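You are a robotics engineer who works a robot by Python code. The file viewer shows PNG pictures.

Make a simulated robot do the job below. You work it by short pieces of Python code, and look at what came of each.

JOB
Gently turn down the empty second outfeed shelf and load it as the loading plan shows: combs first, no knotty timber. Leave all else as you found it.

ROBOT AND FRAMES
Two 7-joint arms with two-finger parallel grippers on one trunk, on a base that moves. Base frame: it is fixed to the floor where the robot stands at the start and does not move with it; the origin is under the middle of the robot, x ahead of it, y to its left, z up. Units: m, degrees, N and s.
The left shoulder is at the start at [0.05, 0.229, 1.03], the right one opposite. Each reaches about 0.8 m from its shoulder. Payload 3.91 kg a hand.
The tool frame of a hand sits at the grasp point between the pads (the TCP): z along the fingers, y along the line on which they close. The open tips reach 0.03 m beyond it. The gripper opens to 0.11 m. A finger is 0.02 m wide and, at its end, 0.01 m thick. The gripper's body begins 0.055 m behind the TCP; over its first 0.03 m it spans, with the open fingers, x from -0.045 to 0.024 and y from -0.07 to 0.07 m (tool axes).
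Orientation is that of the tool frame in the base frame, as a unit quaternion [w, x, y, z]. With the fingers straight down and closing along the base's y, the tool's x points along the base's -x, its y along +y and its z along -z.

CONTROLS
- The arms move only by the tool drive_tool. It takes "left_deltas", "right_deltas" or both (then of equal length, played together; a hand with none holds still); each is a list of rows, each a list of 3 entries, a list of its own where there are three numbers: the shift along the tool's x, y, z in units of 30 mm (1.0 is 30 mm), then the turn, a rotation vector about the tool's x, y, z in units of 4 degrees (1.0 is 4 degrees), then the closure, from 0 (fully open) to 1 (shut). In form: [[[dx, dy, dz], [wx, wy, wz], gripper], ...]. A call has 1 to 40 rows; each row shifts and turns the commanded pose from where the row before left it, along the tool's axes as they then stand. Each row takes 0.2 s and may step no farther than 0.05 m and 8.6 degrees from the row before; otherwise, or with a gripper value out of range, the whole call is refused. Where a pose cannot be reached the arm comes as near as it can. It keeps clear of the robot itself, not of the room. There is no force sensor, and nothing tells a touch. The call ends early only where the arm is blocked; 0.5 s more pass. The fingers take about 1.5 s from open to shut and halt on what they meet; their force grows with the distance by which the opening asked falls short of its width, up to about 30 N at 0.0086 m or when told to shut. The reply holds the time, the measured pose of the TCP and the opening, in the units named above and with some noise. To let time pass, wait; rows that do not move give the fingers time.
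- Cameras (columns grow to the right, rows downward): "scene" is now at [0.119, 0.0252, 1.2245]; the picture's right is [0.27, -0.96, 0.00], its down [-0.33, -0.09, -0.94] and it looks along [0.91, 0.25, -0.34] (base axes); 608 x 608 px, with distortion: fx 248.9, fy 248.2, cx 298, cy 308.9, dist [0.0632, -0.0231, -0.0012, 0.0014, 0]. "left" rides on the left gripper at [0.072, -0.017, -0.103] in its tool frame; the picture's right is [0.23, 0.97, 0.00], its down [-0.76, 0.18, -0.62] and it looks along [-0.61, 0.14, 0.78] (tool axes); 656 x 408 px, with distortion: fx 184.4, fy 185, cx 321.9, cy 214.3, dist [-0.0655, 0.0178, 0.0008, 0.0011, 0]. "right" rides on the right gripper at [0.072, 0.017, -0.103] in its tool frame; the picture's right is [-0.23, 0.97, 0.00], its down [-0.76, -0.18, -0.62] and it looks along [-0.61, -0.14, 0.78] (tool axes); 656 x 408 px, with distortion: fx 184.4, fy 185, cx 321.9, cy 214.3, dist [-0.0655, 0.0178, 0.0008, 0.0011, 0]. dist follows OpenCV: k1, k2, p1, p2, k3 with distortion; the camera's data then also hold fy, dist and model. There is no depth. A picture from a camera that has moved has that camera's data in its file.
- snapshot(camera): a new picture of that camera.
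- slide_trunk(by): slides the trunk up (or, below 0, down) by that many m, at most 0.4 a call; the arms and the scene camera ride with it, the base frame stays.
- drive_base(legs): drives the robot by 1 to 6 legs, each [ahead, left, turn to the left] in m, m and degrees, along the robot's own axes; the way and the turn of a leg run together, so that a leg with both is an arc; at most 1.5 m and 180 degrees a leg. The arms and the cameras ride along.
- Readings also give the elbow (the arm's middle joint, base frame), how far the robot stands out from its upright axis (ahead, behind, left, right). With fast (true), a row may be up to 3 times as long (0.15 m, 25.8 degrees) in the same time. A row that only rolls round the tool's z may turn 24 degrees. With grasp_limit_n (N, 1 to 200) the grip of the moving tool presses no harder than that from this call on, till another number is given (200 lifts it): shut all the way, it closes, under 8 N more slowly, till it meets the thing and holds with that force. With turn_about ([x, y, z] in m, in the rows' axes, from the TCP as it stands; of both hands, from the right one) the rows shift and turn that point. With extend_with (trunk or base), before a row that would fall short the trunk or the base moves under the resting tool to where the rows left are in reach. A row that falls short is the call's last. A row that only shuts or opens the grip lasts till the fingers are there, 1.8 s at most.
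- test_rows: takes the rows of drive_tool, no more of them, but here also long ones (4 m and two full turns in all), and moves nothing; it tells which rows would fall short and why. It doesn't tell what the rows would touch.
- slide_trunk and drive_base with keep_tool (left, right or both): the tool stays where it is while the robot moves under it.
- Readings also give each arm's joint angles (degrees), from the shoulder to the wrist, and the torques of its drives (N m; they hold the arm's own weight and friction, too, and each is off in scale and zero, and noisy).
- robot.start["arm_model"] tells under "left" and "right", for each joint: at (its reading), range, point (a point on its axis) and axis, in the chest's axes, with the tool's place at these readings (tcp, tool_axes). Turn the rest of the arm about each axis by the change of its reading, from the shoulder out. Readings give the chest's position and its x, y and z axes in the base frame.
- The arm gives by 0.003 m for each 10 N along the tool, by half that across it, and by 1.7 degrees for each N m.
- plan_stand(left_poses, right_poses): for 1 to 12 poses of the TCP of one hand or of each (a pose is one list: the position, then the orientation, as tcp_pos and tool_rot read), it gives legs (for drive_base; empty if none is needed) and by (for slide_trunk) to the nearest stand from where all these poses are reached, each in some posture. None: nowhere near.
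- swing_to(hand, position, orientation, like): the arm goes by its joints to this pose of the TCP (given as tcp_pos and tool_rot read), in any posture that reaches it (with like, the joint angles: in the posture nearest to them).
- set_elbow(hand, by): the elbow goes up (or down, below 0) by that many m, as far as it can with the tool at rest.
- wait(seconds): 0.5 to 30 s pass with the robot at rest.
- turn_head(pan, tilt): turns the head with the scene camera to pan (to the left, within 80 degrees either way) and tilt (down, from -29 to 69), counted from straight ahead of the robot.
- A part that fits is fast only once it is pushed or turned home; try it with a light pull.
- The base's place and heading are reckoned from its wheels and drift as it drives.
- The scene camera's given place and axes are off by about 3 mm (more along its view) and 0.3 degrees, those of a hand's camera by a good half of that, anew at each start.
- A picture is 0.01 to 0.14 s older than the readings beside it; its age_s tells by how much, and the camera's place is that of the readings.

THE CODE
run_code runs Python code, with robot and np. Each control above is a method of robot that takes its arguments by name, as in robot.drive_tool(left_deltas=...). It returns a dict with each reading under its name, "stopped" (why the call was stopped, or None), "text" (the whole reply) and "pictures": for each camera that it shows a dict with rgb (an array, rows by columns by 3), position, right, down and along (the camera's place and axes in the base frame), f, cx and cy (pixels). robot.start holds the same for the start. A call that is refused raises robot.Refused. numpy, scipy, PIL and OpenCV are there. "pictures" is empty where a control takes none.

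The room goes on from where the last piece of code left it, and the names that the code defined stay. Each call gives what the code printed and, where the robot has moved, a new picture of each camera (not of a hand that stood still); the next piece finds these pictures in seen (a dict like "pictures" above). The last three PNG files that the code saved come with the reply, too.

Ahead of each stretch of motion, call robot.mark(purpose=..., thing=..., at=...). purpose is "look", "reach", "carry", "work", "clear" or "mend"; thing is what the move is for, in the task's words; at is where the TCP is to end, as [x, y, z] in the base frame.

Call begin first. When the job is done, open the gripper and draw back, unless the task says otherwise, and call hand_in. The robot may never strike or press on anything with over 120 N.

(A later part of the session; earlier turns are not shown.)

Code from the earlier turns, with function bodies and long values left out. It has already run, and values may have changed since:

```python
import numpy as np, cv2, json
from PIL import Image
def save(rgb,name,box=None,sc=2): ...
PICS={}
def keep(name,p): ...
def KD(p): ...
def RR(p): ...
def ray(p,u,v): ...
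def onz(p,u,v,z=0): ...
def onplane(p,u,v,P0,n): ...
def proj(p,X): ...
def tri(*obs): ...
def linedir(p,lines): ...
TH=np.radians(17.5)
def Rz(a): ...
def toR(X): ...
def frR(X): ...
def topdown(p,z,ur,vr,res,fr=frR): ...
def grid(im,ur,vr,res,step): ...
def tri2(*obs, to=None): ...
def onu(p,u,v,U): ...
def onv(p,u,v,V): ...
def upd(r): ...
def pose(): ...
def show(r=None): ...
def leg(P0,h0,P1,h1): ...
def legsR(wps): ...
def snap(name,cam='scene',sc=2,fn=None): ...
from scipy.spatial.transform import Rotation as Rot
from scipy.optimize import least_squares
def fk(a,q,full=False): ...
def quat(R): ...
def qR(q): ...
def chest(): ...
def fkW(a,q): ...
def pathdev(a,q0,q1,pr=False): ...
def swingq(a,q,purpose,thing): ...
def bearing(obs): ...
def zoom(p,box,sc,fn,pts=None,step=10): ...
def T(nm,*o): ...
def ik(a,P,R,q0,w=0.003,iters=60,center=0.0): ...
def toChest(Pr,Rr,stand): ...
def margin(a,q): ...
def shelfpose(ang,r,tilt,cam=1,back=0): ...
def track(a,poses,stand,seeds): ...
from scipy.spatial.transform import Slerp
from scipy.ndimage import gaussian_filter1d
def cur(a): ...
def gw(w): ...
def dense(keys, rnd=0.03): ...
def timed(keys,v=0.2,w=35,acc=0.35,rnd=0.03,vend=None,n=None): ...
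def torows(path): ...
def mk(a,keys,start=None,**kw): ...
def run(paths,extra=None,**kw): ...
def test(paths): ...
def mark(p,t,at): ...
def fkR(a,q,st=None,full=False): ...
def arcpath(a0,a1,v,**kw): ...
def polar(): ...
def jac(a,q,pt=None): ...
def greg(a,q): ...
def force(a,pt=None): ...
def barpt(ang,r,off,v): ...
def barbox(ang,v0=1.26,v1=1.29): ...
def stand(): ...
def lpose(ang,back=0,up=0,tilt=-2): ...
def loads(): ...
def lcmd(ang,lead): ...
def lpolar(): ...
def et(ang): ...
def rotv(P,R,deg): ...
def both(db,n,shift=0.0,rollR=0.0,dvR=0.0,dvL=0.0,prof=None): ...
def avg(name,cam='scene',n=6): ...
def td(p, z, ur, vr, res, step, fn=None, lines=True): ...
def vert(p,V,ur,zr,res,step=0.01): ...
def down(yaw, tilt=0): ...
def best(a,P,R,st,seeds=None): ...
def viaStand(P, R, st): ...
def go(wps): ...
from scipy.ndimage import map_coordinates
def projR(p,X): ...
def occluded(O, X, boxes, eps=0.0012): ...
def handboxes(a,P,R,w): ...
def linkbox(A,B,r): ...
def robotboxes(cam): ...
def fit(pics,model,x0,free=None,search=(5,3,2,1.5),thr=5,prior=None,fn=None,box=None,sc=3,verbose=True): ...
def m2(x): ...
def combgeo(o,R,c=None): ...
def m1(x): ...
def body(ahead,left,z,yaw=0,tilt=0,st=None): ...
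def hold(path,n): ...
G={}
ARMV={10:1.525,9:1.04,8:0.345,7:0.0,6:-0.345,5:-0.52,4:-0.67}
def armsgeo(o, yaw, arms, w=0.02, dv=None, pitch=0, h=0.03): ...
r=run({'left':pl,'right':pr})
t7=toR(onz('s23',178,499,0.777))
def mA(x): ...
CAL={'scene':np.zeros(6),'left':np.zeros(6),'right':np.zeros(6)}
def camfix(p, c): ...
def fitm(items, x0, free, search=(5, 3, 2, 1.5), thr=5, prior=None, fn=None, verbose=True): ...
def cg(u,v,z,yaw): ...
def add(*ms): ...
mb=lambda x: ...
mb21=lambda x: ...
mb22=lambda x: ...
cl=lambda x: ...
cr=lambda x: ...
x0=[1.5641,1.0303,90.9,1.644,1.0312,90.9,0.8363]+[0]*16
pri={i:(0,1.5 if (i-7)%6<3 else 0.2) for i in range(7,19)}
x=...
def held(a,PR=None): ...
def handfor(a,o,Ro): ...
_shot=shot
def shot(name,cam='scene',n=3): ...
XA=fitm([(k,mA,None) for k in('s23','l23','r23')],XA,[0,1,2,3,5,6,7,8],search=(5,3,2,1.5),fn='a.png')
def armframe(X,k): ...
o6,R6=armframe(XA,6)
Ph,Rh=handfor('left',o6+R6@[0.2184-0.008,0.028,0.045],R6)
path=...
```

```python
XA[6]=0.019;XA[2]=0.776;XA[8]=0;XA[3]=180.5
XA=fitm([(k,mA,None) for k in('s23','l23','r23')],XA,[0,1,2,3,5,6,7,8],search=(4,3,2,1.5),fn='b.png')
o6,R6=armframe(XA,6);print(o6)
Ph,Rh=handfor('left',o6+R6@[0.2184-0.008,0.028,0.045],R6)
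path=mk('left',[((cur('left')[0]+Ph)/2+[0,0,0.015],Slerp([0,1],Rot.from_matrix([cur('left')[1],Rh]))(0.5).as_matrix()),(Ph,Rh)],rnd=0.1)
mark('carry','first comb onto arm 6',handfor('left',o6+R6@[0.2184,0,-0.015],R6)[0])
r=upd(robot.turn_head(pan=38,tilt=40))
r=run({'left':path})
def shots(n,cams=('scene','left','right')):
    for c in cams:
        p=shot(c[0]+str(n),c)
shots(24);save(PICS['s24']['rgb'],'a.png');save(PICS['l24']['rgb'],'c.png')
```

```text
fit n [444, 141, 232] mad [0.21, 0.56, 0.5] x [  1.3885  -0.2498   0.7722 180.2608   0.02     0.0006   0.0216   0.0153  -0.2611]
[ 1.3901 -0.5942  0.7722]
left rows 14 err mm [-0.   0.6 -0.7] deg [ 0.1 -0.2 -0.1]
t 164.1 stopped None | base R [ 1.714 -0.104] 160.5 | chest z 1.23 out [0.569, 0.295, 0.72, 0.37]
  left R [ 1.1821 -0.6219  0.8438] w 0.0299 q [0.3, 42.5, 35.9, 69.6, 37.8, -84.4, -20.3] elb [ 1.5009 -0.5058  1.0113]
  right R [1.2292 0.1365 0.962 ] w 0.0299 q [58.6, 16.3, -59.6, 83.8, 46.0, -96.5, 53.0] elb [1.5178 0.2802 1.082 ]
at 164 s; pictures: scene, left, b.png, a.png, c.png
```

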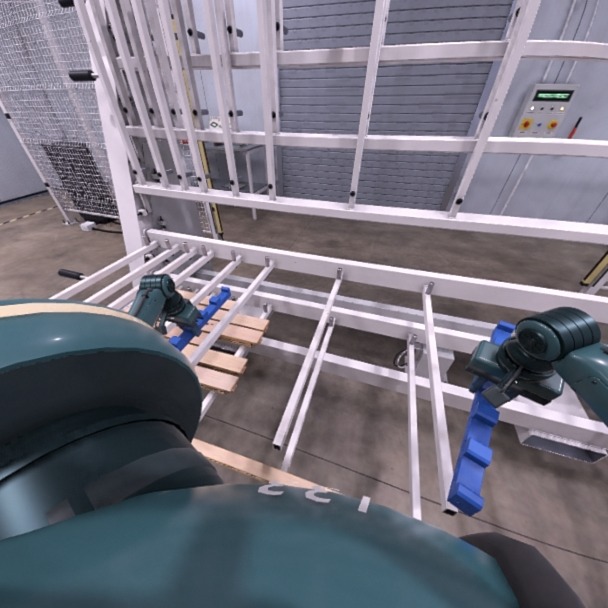

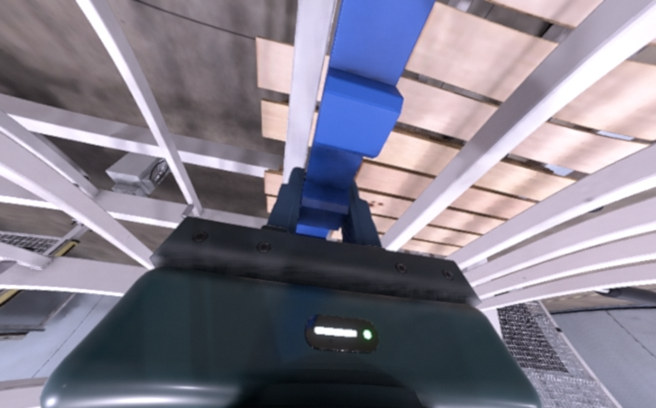

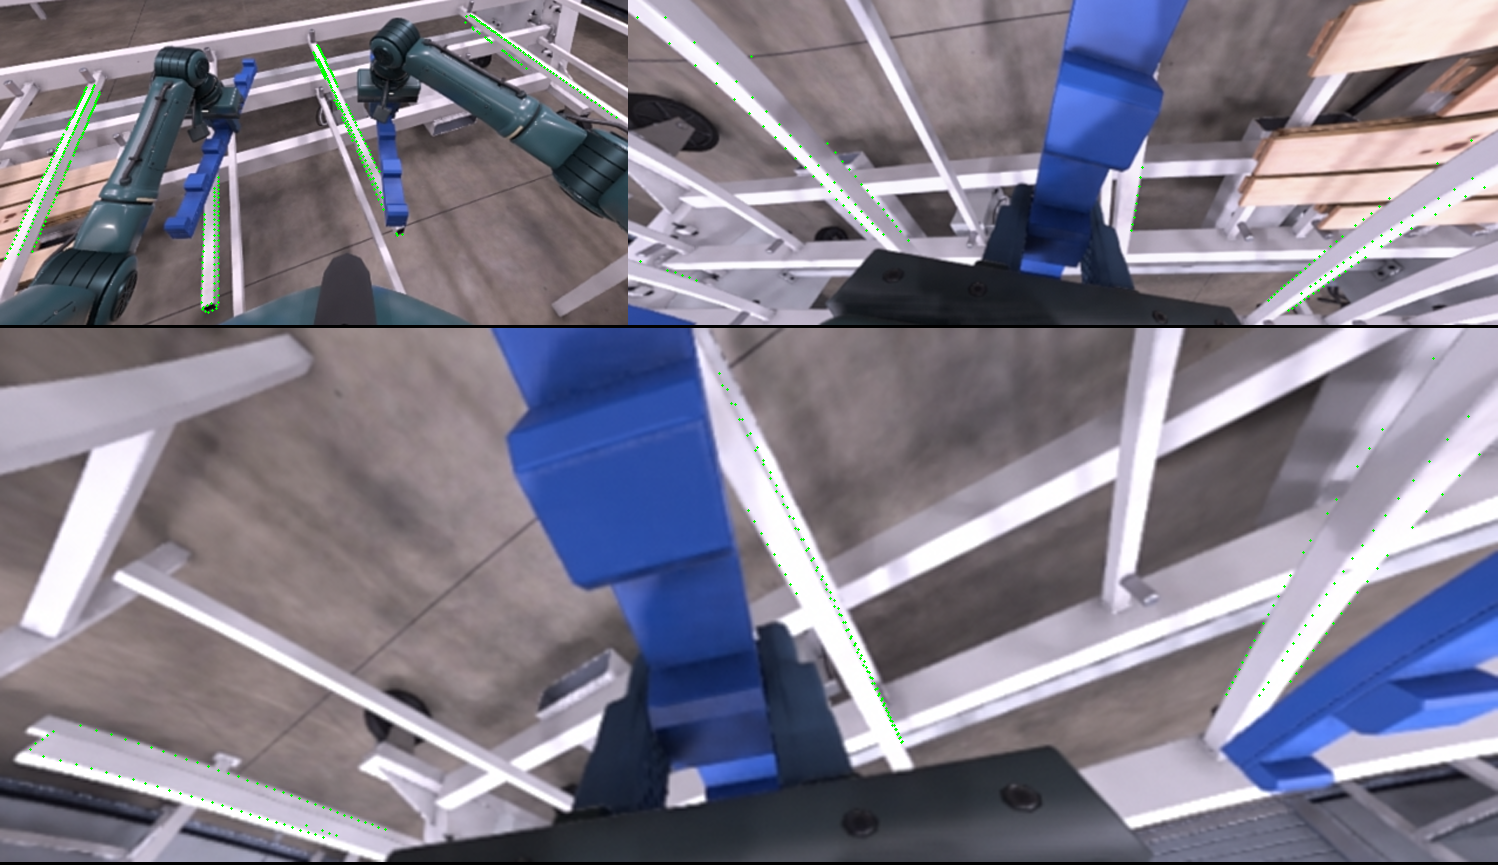

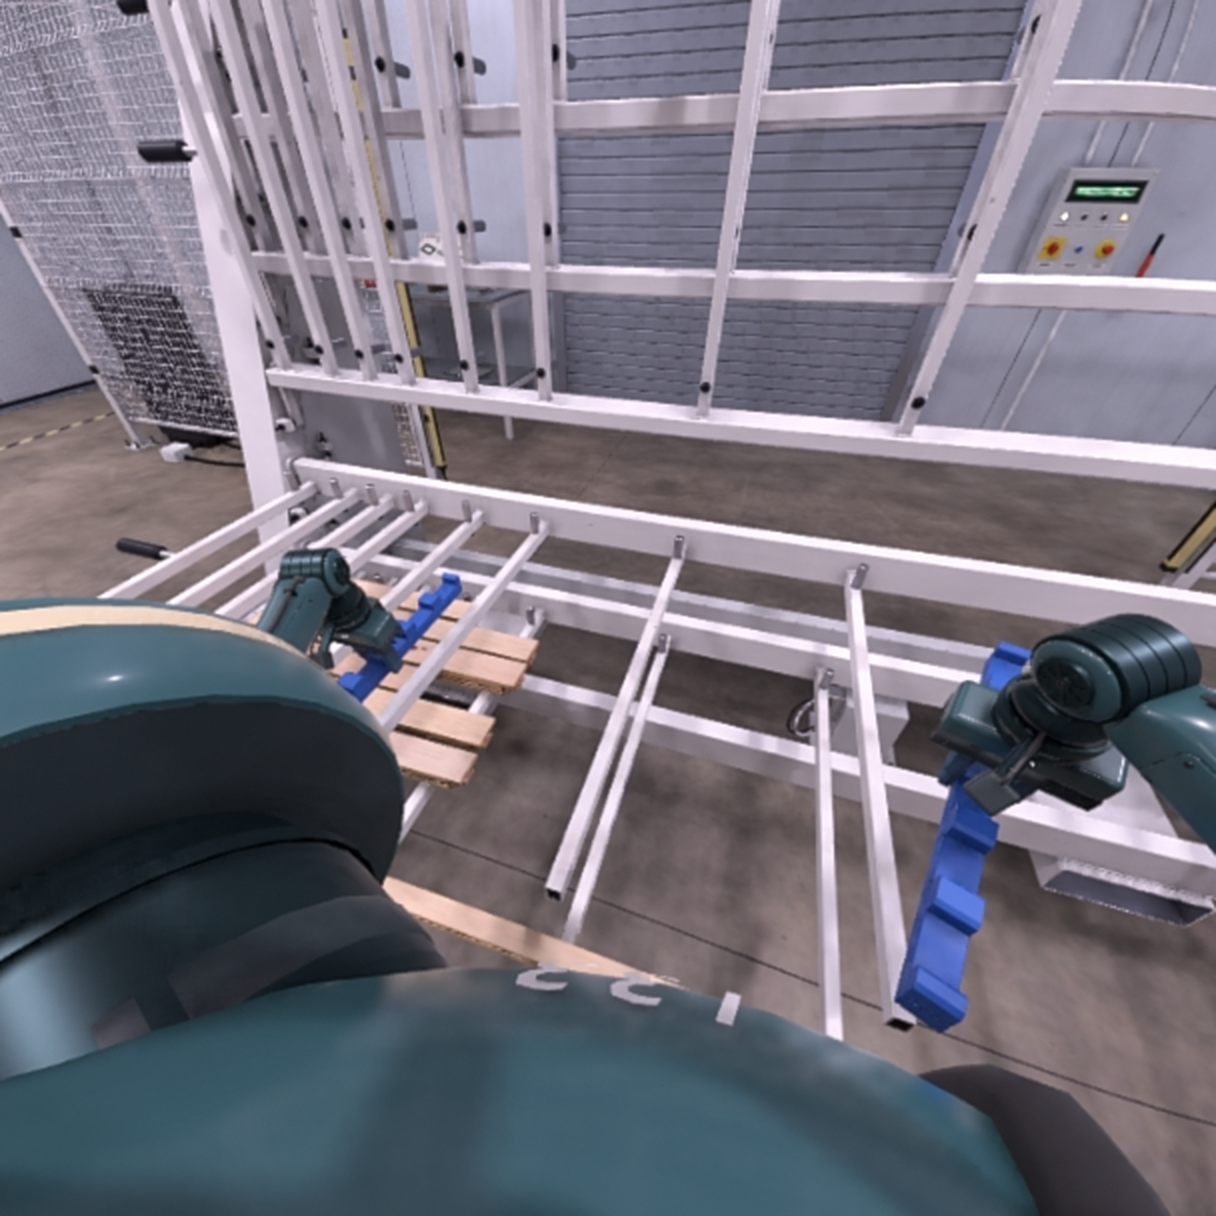

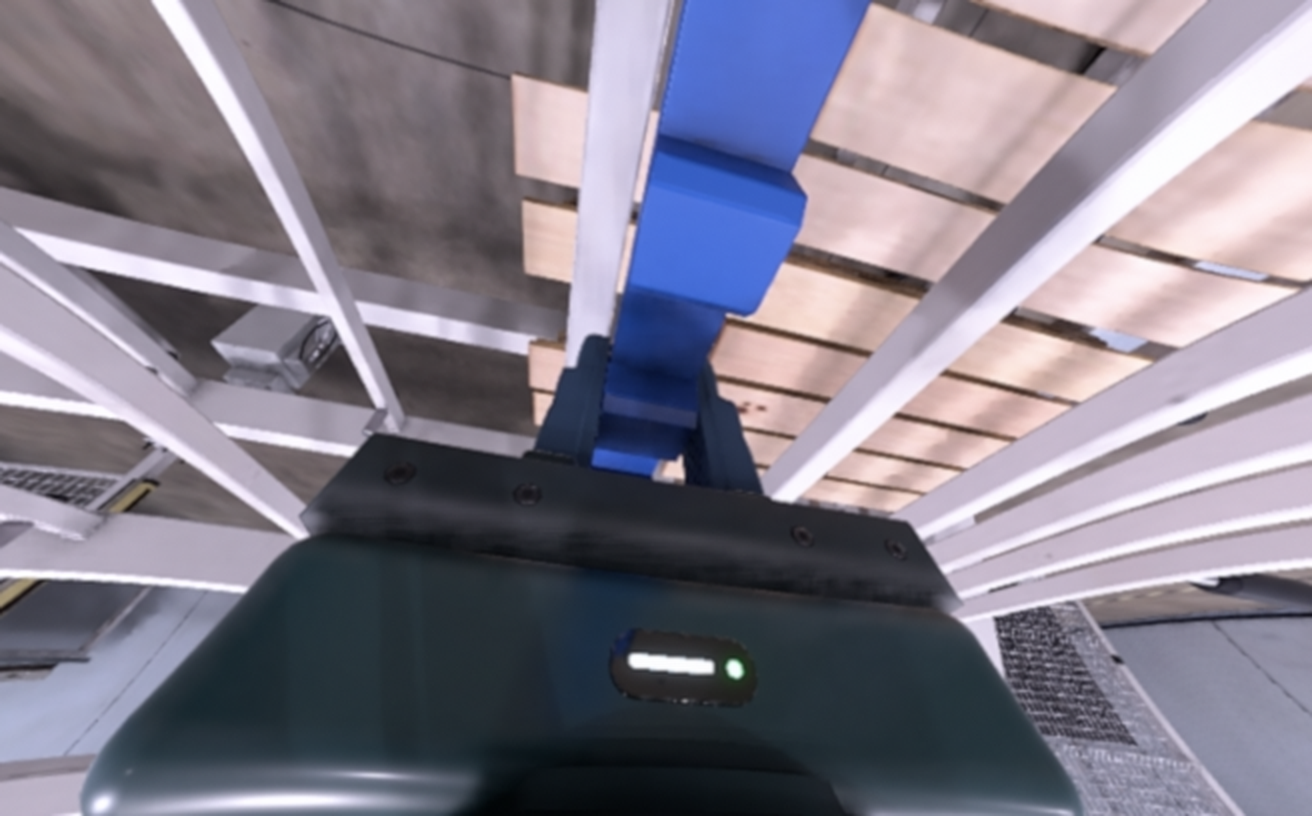

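```python
def addheld(k,hands=('left','right')):
    p=PICS[k];p['occ0']=p.get('occ0',p['occ']);p['occ']=list(p['occ0'])
    for a in hands:
        o,R=held(a,p['hands'][a]);p['occ'].append((o,R,[-0.23,-0.0165,-0.003],[0.225,0.0165,0.040]))
def shoulderocc(k):
    p=PICS[k];u,v,h,cz=p['stand'];Rb=Rz(np.radians(h));o=np.array([u,v,cz])
    p['occ']=p['occ']+[(o,Rb,[-0.05,0.14,-0.1],[0.15,0.31,0.095]),(o,Rb,[-0.05,-0.31,-0.1],[0.15,-0.14,0.095]),(o,Rb,[-0.1,-0.15,-0.1],[0.175,0.15,0.075])]
for k in('s24','l24','r24'): addheld(k)
shoulderocc('s24')
ARMV.update({8:0.366,9:1.055,10:1.554,6:-0.3445})
def mA2(x):
    return armsgeo(np.array(x[:3]),x[3],[4,5,6,7,8],x[4],{6:x[5],8:x[6],5:x[7],4:x[9]},x[8])
r5=toR(onz('s24',240,257,0.776));r4=toR(onz('s24',211,252,0.776));r6=toR(onz('s24',272,263,0.776));print(r4,r5,r6)
x0=[1.3885,-0.2498,0.774,180.3,0.02,0,0,(r5-r6)[1]+0.175,0,(r4-r6)[1]+0.325]+[0]*6+list(CAL['left'])+list(CAL['right'])
cs=lambda x:x[10:16];cl=lambda x:x[16:22];cr=lambda x:x[22:28]
pri={i:(x0[i],(2.5 if i<16 else 1.0) if (i-10)%6<3 else (0.25 if i<16 else 0.2)) for i in range(10,28)}
x=fitm([('s24',mA2,cs),('s23',mA2,cs),('l24',mA2,cl),('l23',mA2,cl),('r23',mA2,cr)],x0,list(range(28)),search=(6,4,3,2,1.5),prior=pri,fn='a.png');XJ=x
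print(x[10:16],x[16:22],x[22:28])
for k in('s24','s23','l24','l23','r23'): camfix(PICS[k],CAL[PICS[k]['cam']])
x1=fitm([('l24',mA2,None)],XJ,[1,2,3,5,7,9,8],search=(4,3,2,1.5),fn='b.png')
```

```text
[ 0.6179 -0.9347  0.776 ] [ 0.6159 -0.7673  0.776 ] [ 0.6189 -0.59    0.776 ]
fit n [333, 396, 138, 189, 173] mad [0.15, 0.18, 0.32, 0.6, 0.44] x [  1.3902  -0.249    0.7759 180.2259   0.02    -0.0009  -0.0001  -0.0082   0.1354  -0.0243   1.2822  -0.1903  -1.215   -0.0295   0.0303   0.1773
   2.154    2.9178  -0.9644   0.2084  -0.3181  -0.3071  -0.4698  -0.0389   3.4324   0.0705   0.1381  -0.0178]
[ 1.2822 -0.1903 -1.215  -0.0295  0.0303  0.1773] [ 2.154   2.9178 -0.9644  0.2084 -0.3181 -0.3071] [-0.4698 -0.0389  3.4324  0.0705  0.1381 -0.0178]
fit n [152] mad [0.23] x [  1.3902  -0.2445   0.7727 179.798    0.02    -0.0064  -0.0001  -0.0186   0.3716  -0.0401   1.2822  -0.1903  -1.215   -0.0295   0.0303   0.1773
   2.154    2.9178  -0.9644   0.2084  -0.3181  -0.3071  -0.4698  -0.0389   3.4324   0.0705   0.1381  -0.0178]
at 164 s; pictures: a.png, b.png
```

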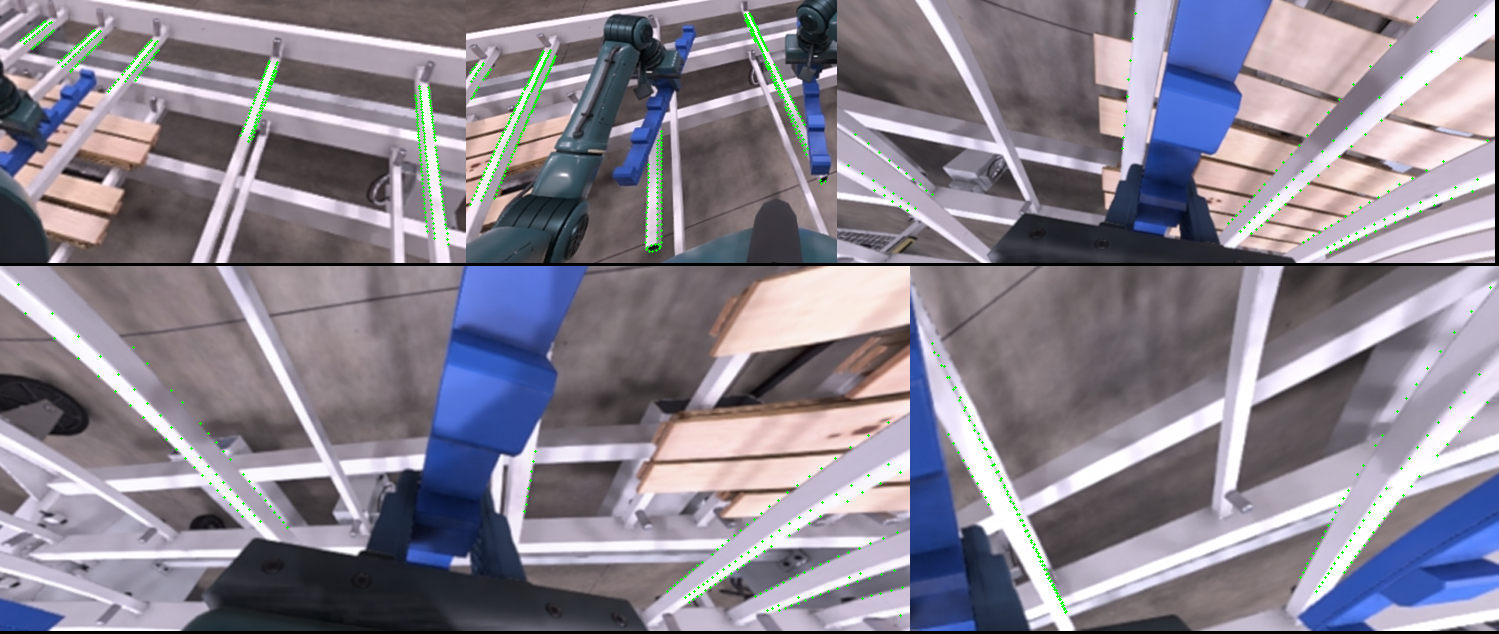

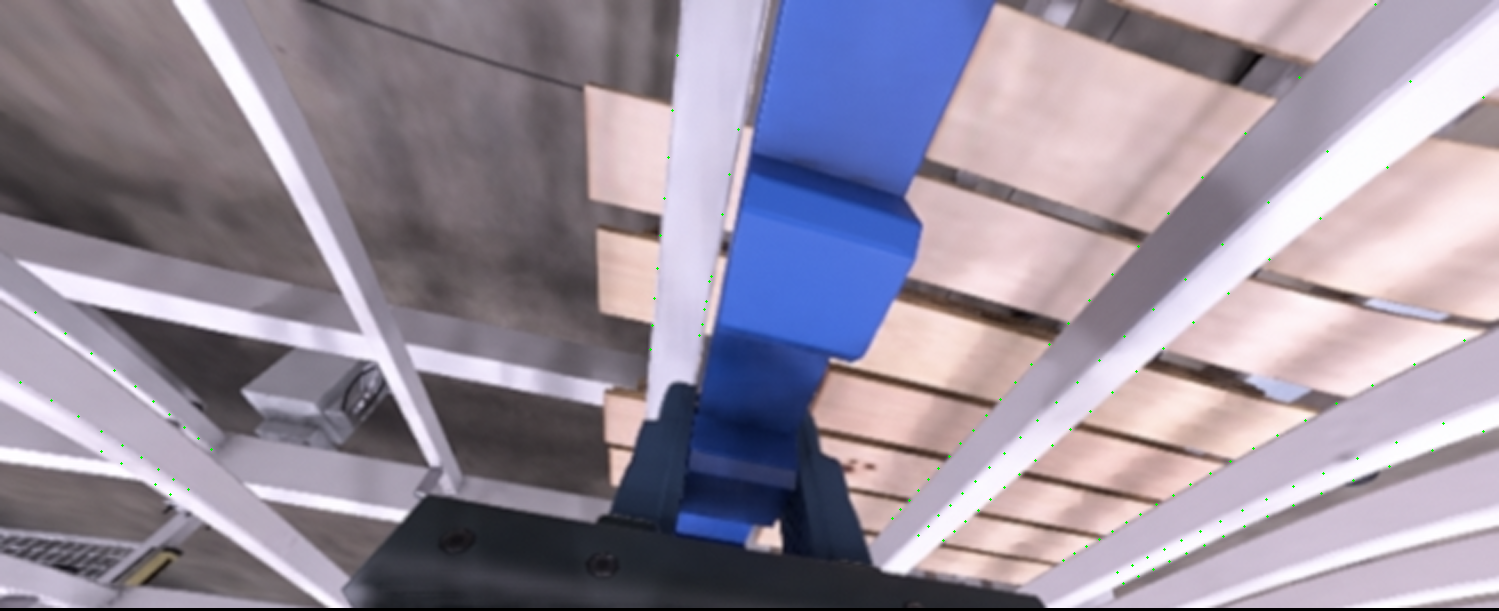

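```python
def armsgeo(o,yaw,arms,w=0.02,dv=None,pitch=0,h=0.03,L=0.72):
    R=Rz(np.radians(yaw))@Rot.from_euler('y',pitch,degrees=True).as_matrix();S=[];B=[];xs=np.linspace(0.003,L,13)
    for k in arms:
        y=-(ARMV[k]+(dv or {}).get(k,0))
        for yy in(y-w/2,y+w/2):
            for z in(0,-h): S+=[[[a,yy,z],[b,yy,z]] for a,b in zip(xs[:-1],xs[1:])]
            S.append([[0,yy,0],[0,yy,-h]])
        S+=[[[0,y-w/2,0],[0,y+w/2,0]],[[0,y-w/2,-h],[0,y+w/2,-h]]]
        B.append((o,R,[0,y-w/2,-h],[0.8,y+w/2,0]))
    return np.array(S)@R.T+o,B
def add(*ms): return np.concatenate([np.array(m[0]) for m in ms]),sum([m[1] for m in ms],[])
x=fitm([('s24',mA2,cs),('s23',mA2,cs),('l24',mA2,cl),('l23',mA2,cl),('r23',mA2,cr)],XJ,list(range(28)),search=(3,2,1.5),prior=pri,fn='a.png');XJ=x
print(x[10:16],x[16:22],x[22:28])
for k in('s24','s23','l24','l23','r23'): camfix(PICS[k],CAL[PICS[k]['cam']])
def one(o,yaw,w=0.02): return armsgeo(np.array(o),yaw,[7],w)
o6,R6=armframe(XJ,6);print('joint',o6+R6@[0.21,0,0],XJ[3])
m6=lambda x:one(np.array([1.18,x[0],x[2]])-Rz(np.radians(x[1]))@[0.21,0,0],x[1],x[3])
y=fitm([('l24',m6,None)],[(o6+R6@[0.21,0,0])[1],XJ[3],0.7755,0.02],[0,1,3],search=(3,2,1.5),fn='b.png')
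def pose6(x,o,R): return o+R@np.array(x[:3]),R@Rot.from_euler('zyx',x[3:6],degrees=True).as_matrix()
PICS['l24c']=dict(PICS['l24']);PICS['l24c']['occ']=PICS['l24']['occ0']
PICS['s24c']=dict(PICS['s24']);PICS['s24c']['occ']=PICS['s24']['occ0'][:]
oc,Rc=held('left');mc=lambda x:combgeo(*pose6(x,oc,Rc))
z=fitm([('l24c',mc,None)],[0]*6,[0,1,2,3,4],search=(4,3,2,1.5),fn='c.png')
print('comb',pose6(z,oc,Rc)[0],np.degrees(np.arctan2(*pose6(z,oc,Rc)[1][[1,0],0])),pose6(z,oc,Rc)[1][2])
```

```text
fit n [181, 373, 658, 503, 289] mad [0.21, 0.15, 0.22, 0.45, 0.44] x [  1.3894  -0.2493   0.7744 180.2182   0.02    -0.0009   0.0006  -0.0104  -0.0908  -0.0297   1.0104   1.3528  -2.2422   0.1597   0.0413   0.1543
   1.9999   3.4576  -0.5036  -0.0257  -0.1937  -0.2712  -0.414   -0.0979   3.429   -0.0939   0.1789  -0.0182]
[ 1.0104  1.3528 -2.2422  0.1597  0.0413  0.1543] [ 1.9999  3.4576 -0.5036 -0.0257 -0.1937 -0.2712] [-0.414  -0.0979  3.429  -0.0939  0.1789 -0.0182]
joint [ 1.1807 -0.5955  0.7747] 180.21821928682607
fit n [120] mad [0.18] x [ -0.7581 179.9982   0.7755   0.3457]
fit n [215] mad [0.24] x [ 0.0009 -0.0005  0.0026 -0.1624 -1.4422  0.    ]
comb [ 1.1792 -0.6221  0.82  ] -179.98745498449728 [ 0.0258 -0.0011  0.9997]
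at 164 s; pictures: a.png, b.png, c.png
```

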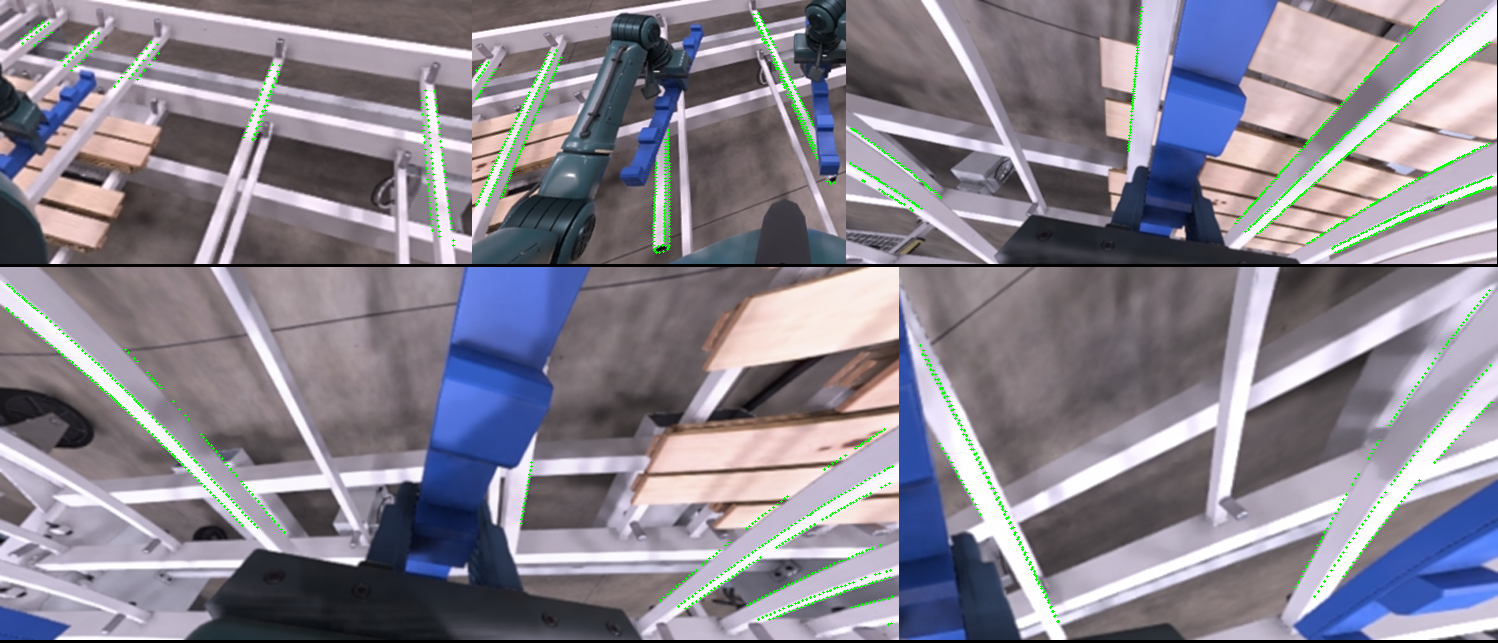

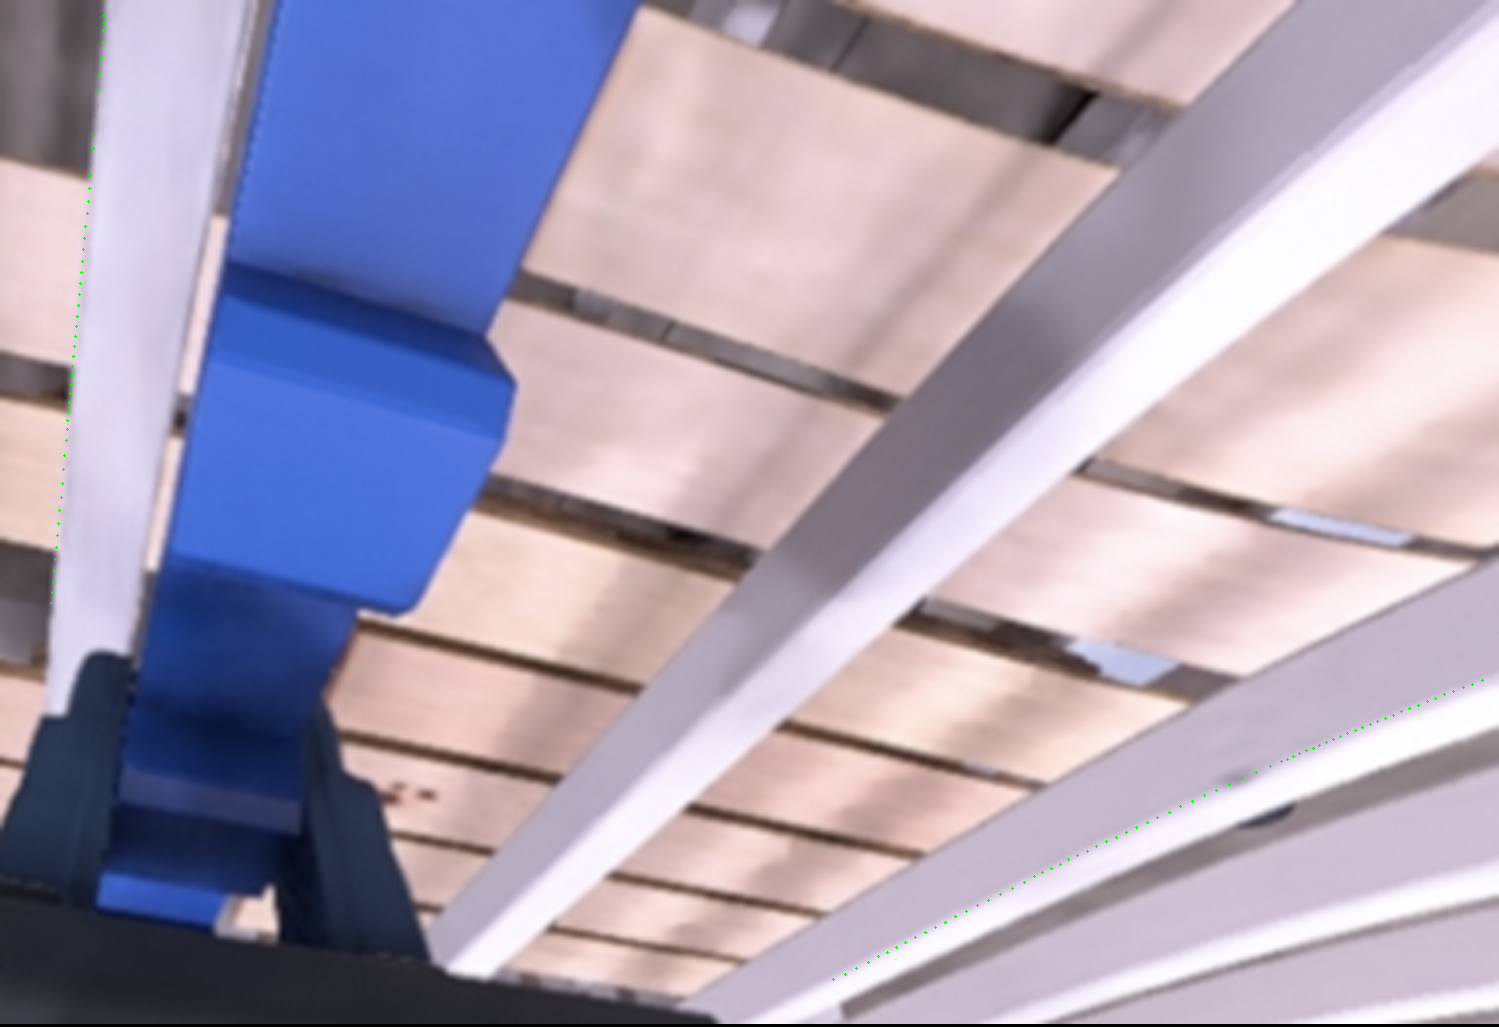

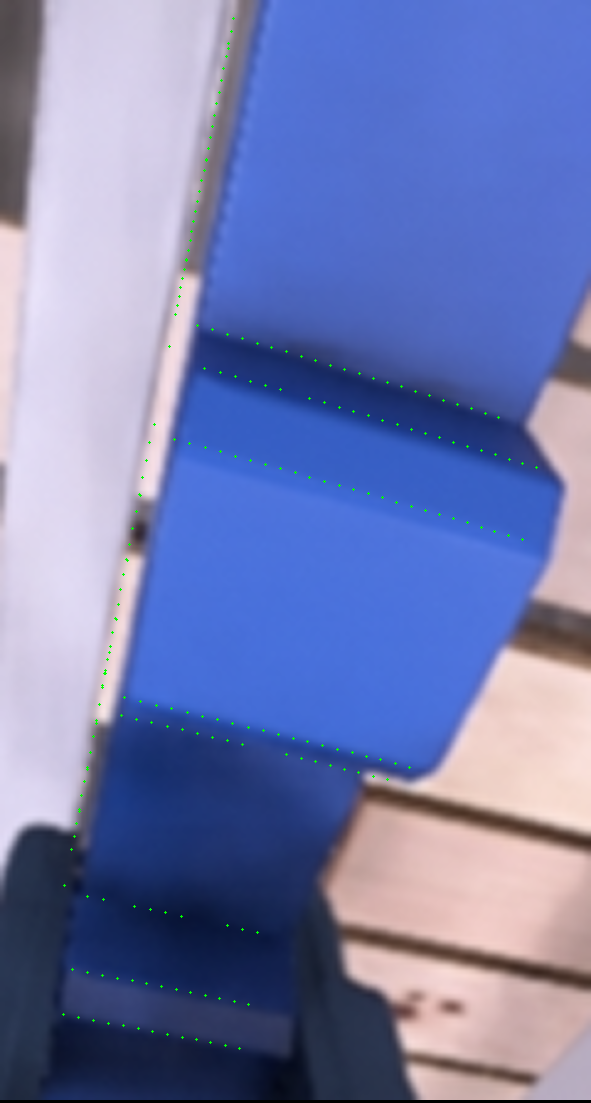

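```python
for k in('l20','l21','l22','l23','l24','r20','r22','r23','r24'):
    p=PICS[k];camfix(p,CAL[p['cam']]);P,R=p['hands'][p['cam']];Rc_=R.T@Rz(TH).T@p['R0']
    print(k,R.T@(toR(p['P0'])-P)*1000,np.degrees((Rot.from_matrix(Rc_)*Rot.from_matrix(PICS[k[0]+'20']['hands'][p['cam']][1].T@Rz(TH).T@PICS[k[0]+'20']['R0']).inv()).as_rotvec()))
Image.fromarray(np.hstack([cv2.resize(np.clip(PICS[k]['rgb'][0:245,280:440],0,255).astype(np.uint8),None,fx=3,fy=3,interpolation=cv2.INTER_CUBIC) for k in('l21','l23','l24')])).save('b.png')
```

```text
l20 [  72.194   -17.2226 -104.5132] [0. 0. 0.]
l21 [  73.1119  -17.8612 -101.956 ] [-0.051   0.0403  0.0456]
l22 [  72.2785  -17.2055 -103.4221] [-0.0467  0.0883  0.0755]
l23 [  73.0922  -17.7821 -102.1728] [-0.1138  0.064   0.0735]
l24 [  71.8695  -16.7958 -104.6845] [-0.1029  0.145  -0.0733]
r20 [  73.7971   17.1459 -103.7203] [0. 0. 0.]
r22 [  73.6256   16.7344 -104.6042] [0.0826 0.046  0.0188]
r23 [  72.0313   16.8843 -103.261 ] [ 0.0574  0.0775 -0.1272]
r24 [  71.7922   17.0543 -103.3995] [ 0.0855  0.1848 -0.0109]
at 164 s; pictures: b.png
```

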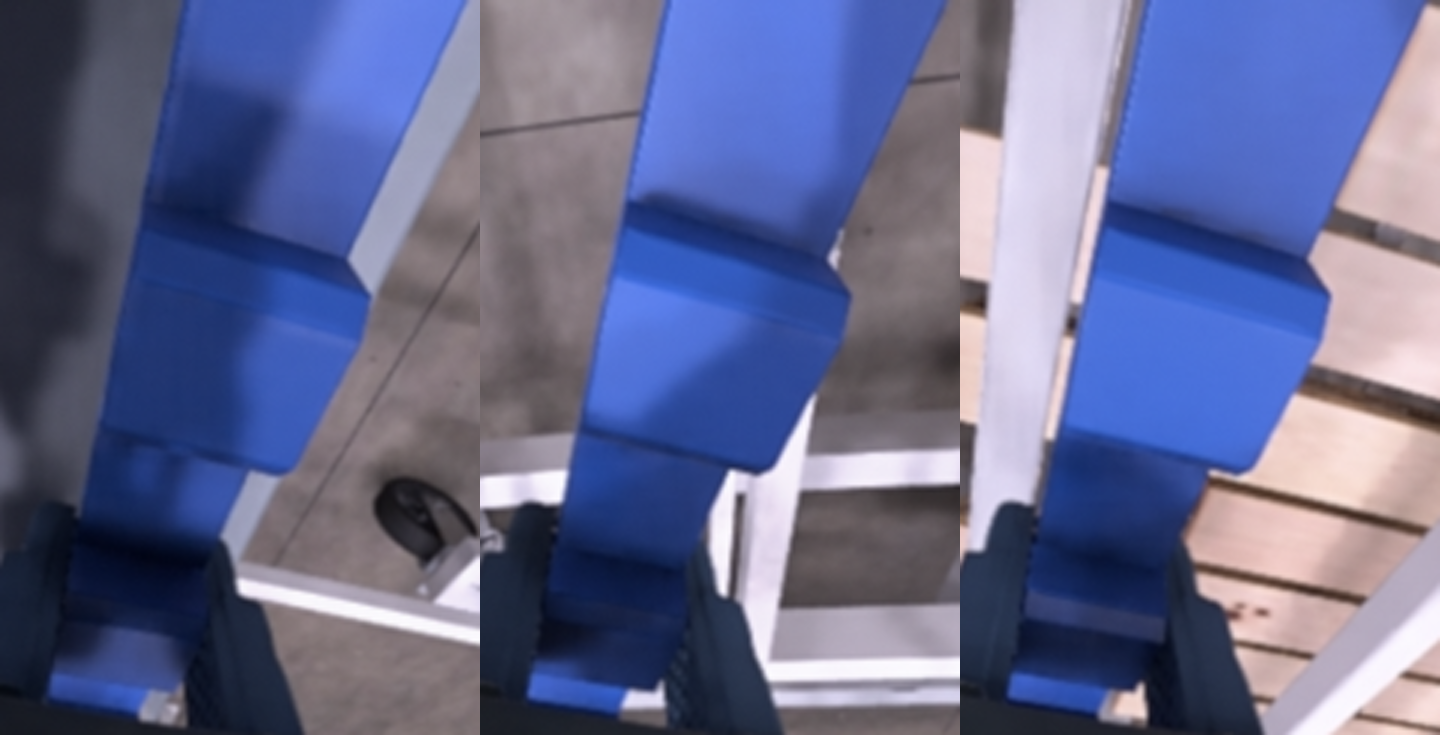

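```python
def camR(p): return toR(p['position']),Rz(TH).T@RR(p)
GC={}
def setheld(a,k,o,R):
    P,Rc=camR(PICS[k]);GC[a]=(Rc.T@(np.array(o)-P),Rc.T@R)
def heldc(a,k):
    P,Rc=camR(PICS[k]);return P+Rc@GC[a][0],Rc@GC[a][1]
for a,k in(('left','l21'),('right','r22')): setheld(a,k,*held(a,PICS[k]['hands'][a]))
def yawof(R): return np.degrees(np.arctan2(R[1,0],R[0,0]))%360
def combfit(a,k,fn=None,free=[0,1,2,3,4],search=(3,2,1.5)):
    PICS['tmp']=dict(PICS[k]);PICS['tmp']['occ']=PICS[k].get('occ0',PICS[k]['occ']);oc,Rc=heldc(a,k)
    z=fitm([('tmp',lambda x:combgeo(*pose6(x,oc,Rc)),None)],[0]*6,free,search=search,fn=fn);o,R=pose6(z,oc,Rc)
    print('  predicted',oc,round(yawof(Rc),2),Rc[2],'fitted',o,round(yawof(R),2),R[2]);return o,R
oc,Rc=combfit('left','l24','c.png');combfit('left','l21')
def toparm(x):
    R=Rz(np.radians(x[1]));o=np.array([1.18,x[0],x[2]]);xs=np.linspace(-0.2,0.5,15)
    return np.array([[[a,y,0],[b,y,0]] for y in(-x[3]/2,x[3]/2) for a,b in zip(xs[:-1],xs[1:])])@R.T+o,[]
PICS['tmp']=dict(PICS['l24']);o_,R_=heldc('left','l24');PICS['tmp']['occ']=PICS['l24']['occ0']+[(o_,R_,[-0.23,-0.0152,0],[0.225,0.0152,0.039])]
y=fitm([('tmp',toparm,None)],[-0.5950,180.2,0.775,0.02],[0,1,3],search=(3,2,1.5),fn='b.png')
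y2=fitm([('tmp',toparm,None)],[y[0],180.22,0.775,y[3]],[0,3],search=(2,1.5))
td('l24',0.775,(1.05,1.27),(-0.66,-0.56),0.0002,0.01,'a.png');None
```

```text
fit n [278] mad [0.28] x [-0.0007 -0.     -0.0008 -0.0487  0.6872  0.    ]
  predicted [ 1.1798 -0.6239  0.8202] 180.31 [-0.0011 -0.0008  1.    ] fitted [ 1.1804 -0.6239  0.8194] 180.26 [-0.013  -0.0008  0.9999]
fit n [249] mad [0.2] x [-0.0006  0.0002 -0.0011  0.1447  0.8828  0.    ]
  predicted [1.5643 1.032  0.8343] 90.75 [0.0001 0.     1.    ] fitted [1.5641 1.0313 0.8333] 90.89 [-0.0153  0.0001  0.9999]
fit n [101] mad [0.16] x [ -0.595  179.9583   0.775    0.0199]
fit n [102] mad [0.25] x [ -0.5953 180.22     0.775    0.0199]
at 164 s; pictures: c.png, b.png, a.png
```

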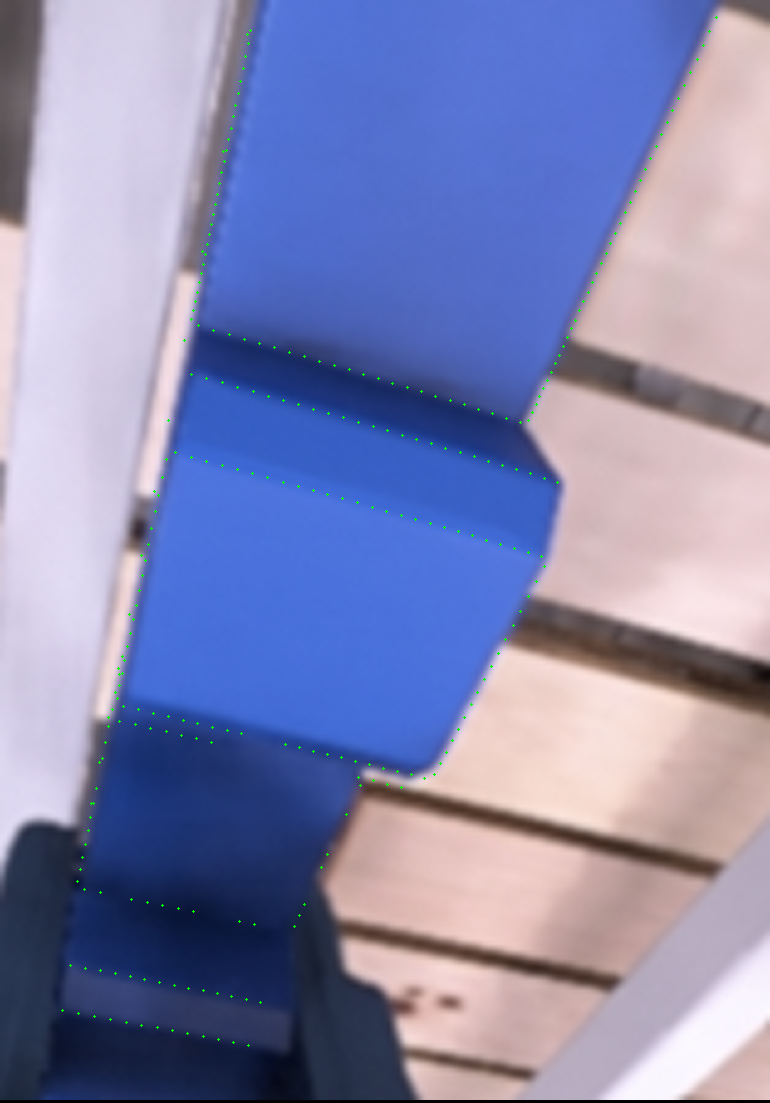

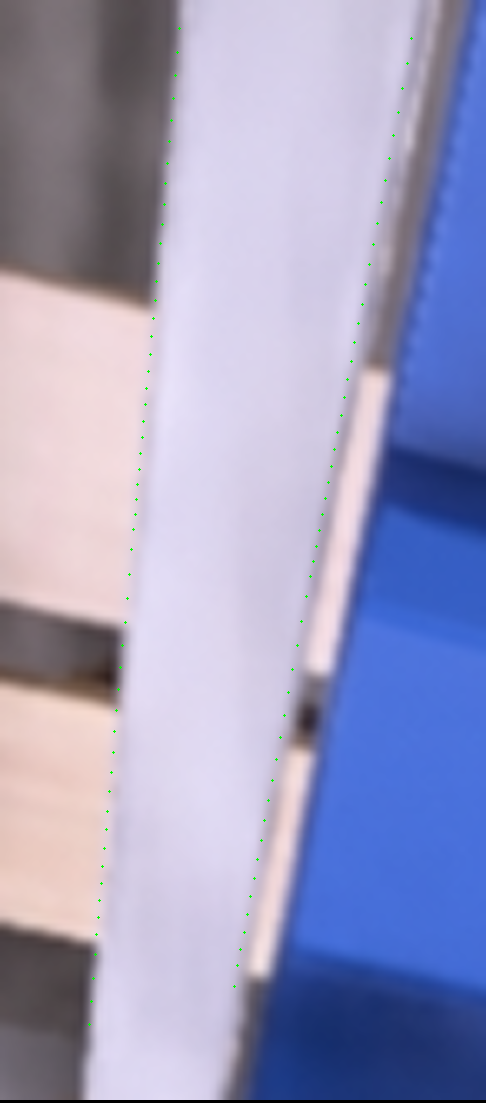

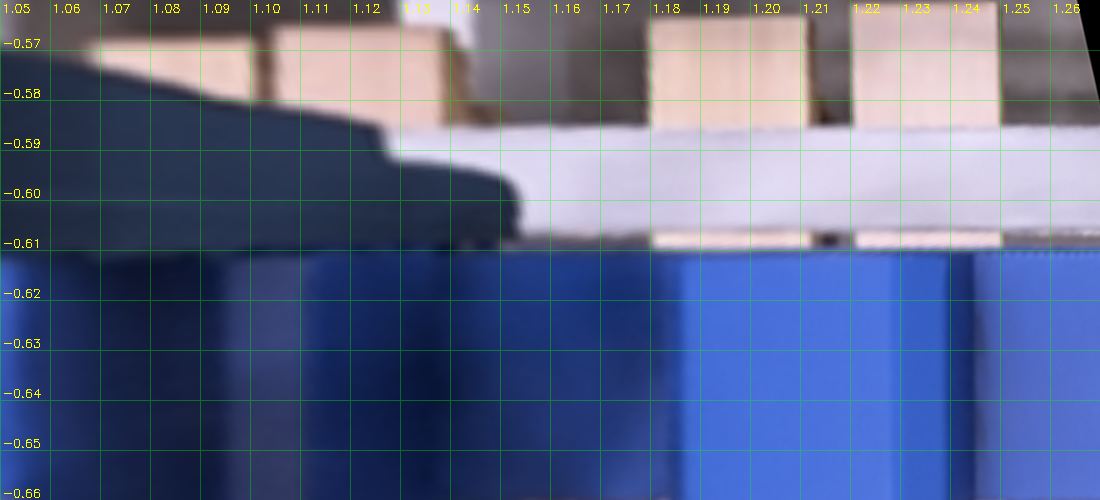

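```python
def moveobj(a,cur_obj,goal_obj,base=None):
    P,R=base or cur(a);Q=goal_obj[1]@cur_obj[1].T;return goal_obj[0]+Q@(P-cur_obj[0]),Q@R
c0=heldc('left','l24');Rt=Rz(np.radians(180.2));b0=cur('left')
def at(u,v,z): return moveobj('left',c0,(np.array([u,v,z]),Rt),b0)
path=mk('left',[at(1.184,-0.5955,0.792),at(1.184,-0.5955,0.768)],v=0.035,acc=0.08,vend=0.03,rnd=0.012)
r=run({'left':path});loads()
shots(25,('scene','left'));o,R=combfit('left','l25');save(PICS['l25']['rgb'],'a.png');zoom('s25',(130,240,300,400),6,'b.png')
```

```text
left rows 10 err mm [-1.   0.4 -0.7] deg [-0.1  0.2  0.3]
t 166.4 stopped None | base R [ 1.714 -0.104] 160.5 | chest z 1.23 out [0.57, 0.295, 0.692, 0.37]
  left R [ 1.1854 -0.5931  0.7909] w 0.0299 q [-0.1, 37.4, 32.7, 68.4, 35.0, -77.8, -19.2] elb [ 1.5098 -0.4853  0.9899]
  right R [1.2291 0.1365 0.9619] w 0.0299 q [58.6, 16.3, -59.6, 83.8, 46.0, -96.5, 53.0] elb [1.5178 0.2802 1.082 ]
   R [ 0.5 -0.4  1.9] 2.0  L [-0.2 -0.1  1.1] 1.2 | tq [15.13, -1.17, 5.3, 3.56, -0.18, 0.14, -0.08] [5.34, 12.27, 3.58, 5.14, 0.13, 0.33, 0.09]
fit n [293] mad [0.31] x [-0.0006  0.0002 -0.0008  0.1449  0.6245  0.    ]
  predicted [ 1.1831 -0.5965  0.7671] 180.18 [0.0059 0.002  1.    ] fitted [ 1.1837 -0.5966  0.7663] 180.32 [-0.005   0.0021  1.    ]
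at 166 s; pictures: scene, left, a.png, b.png
```

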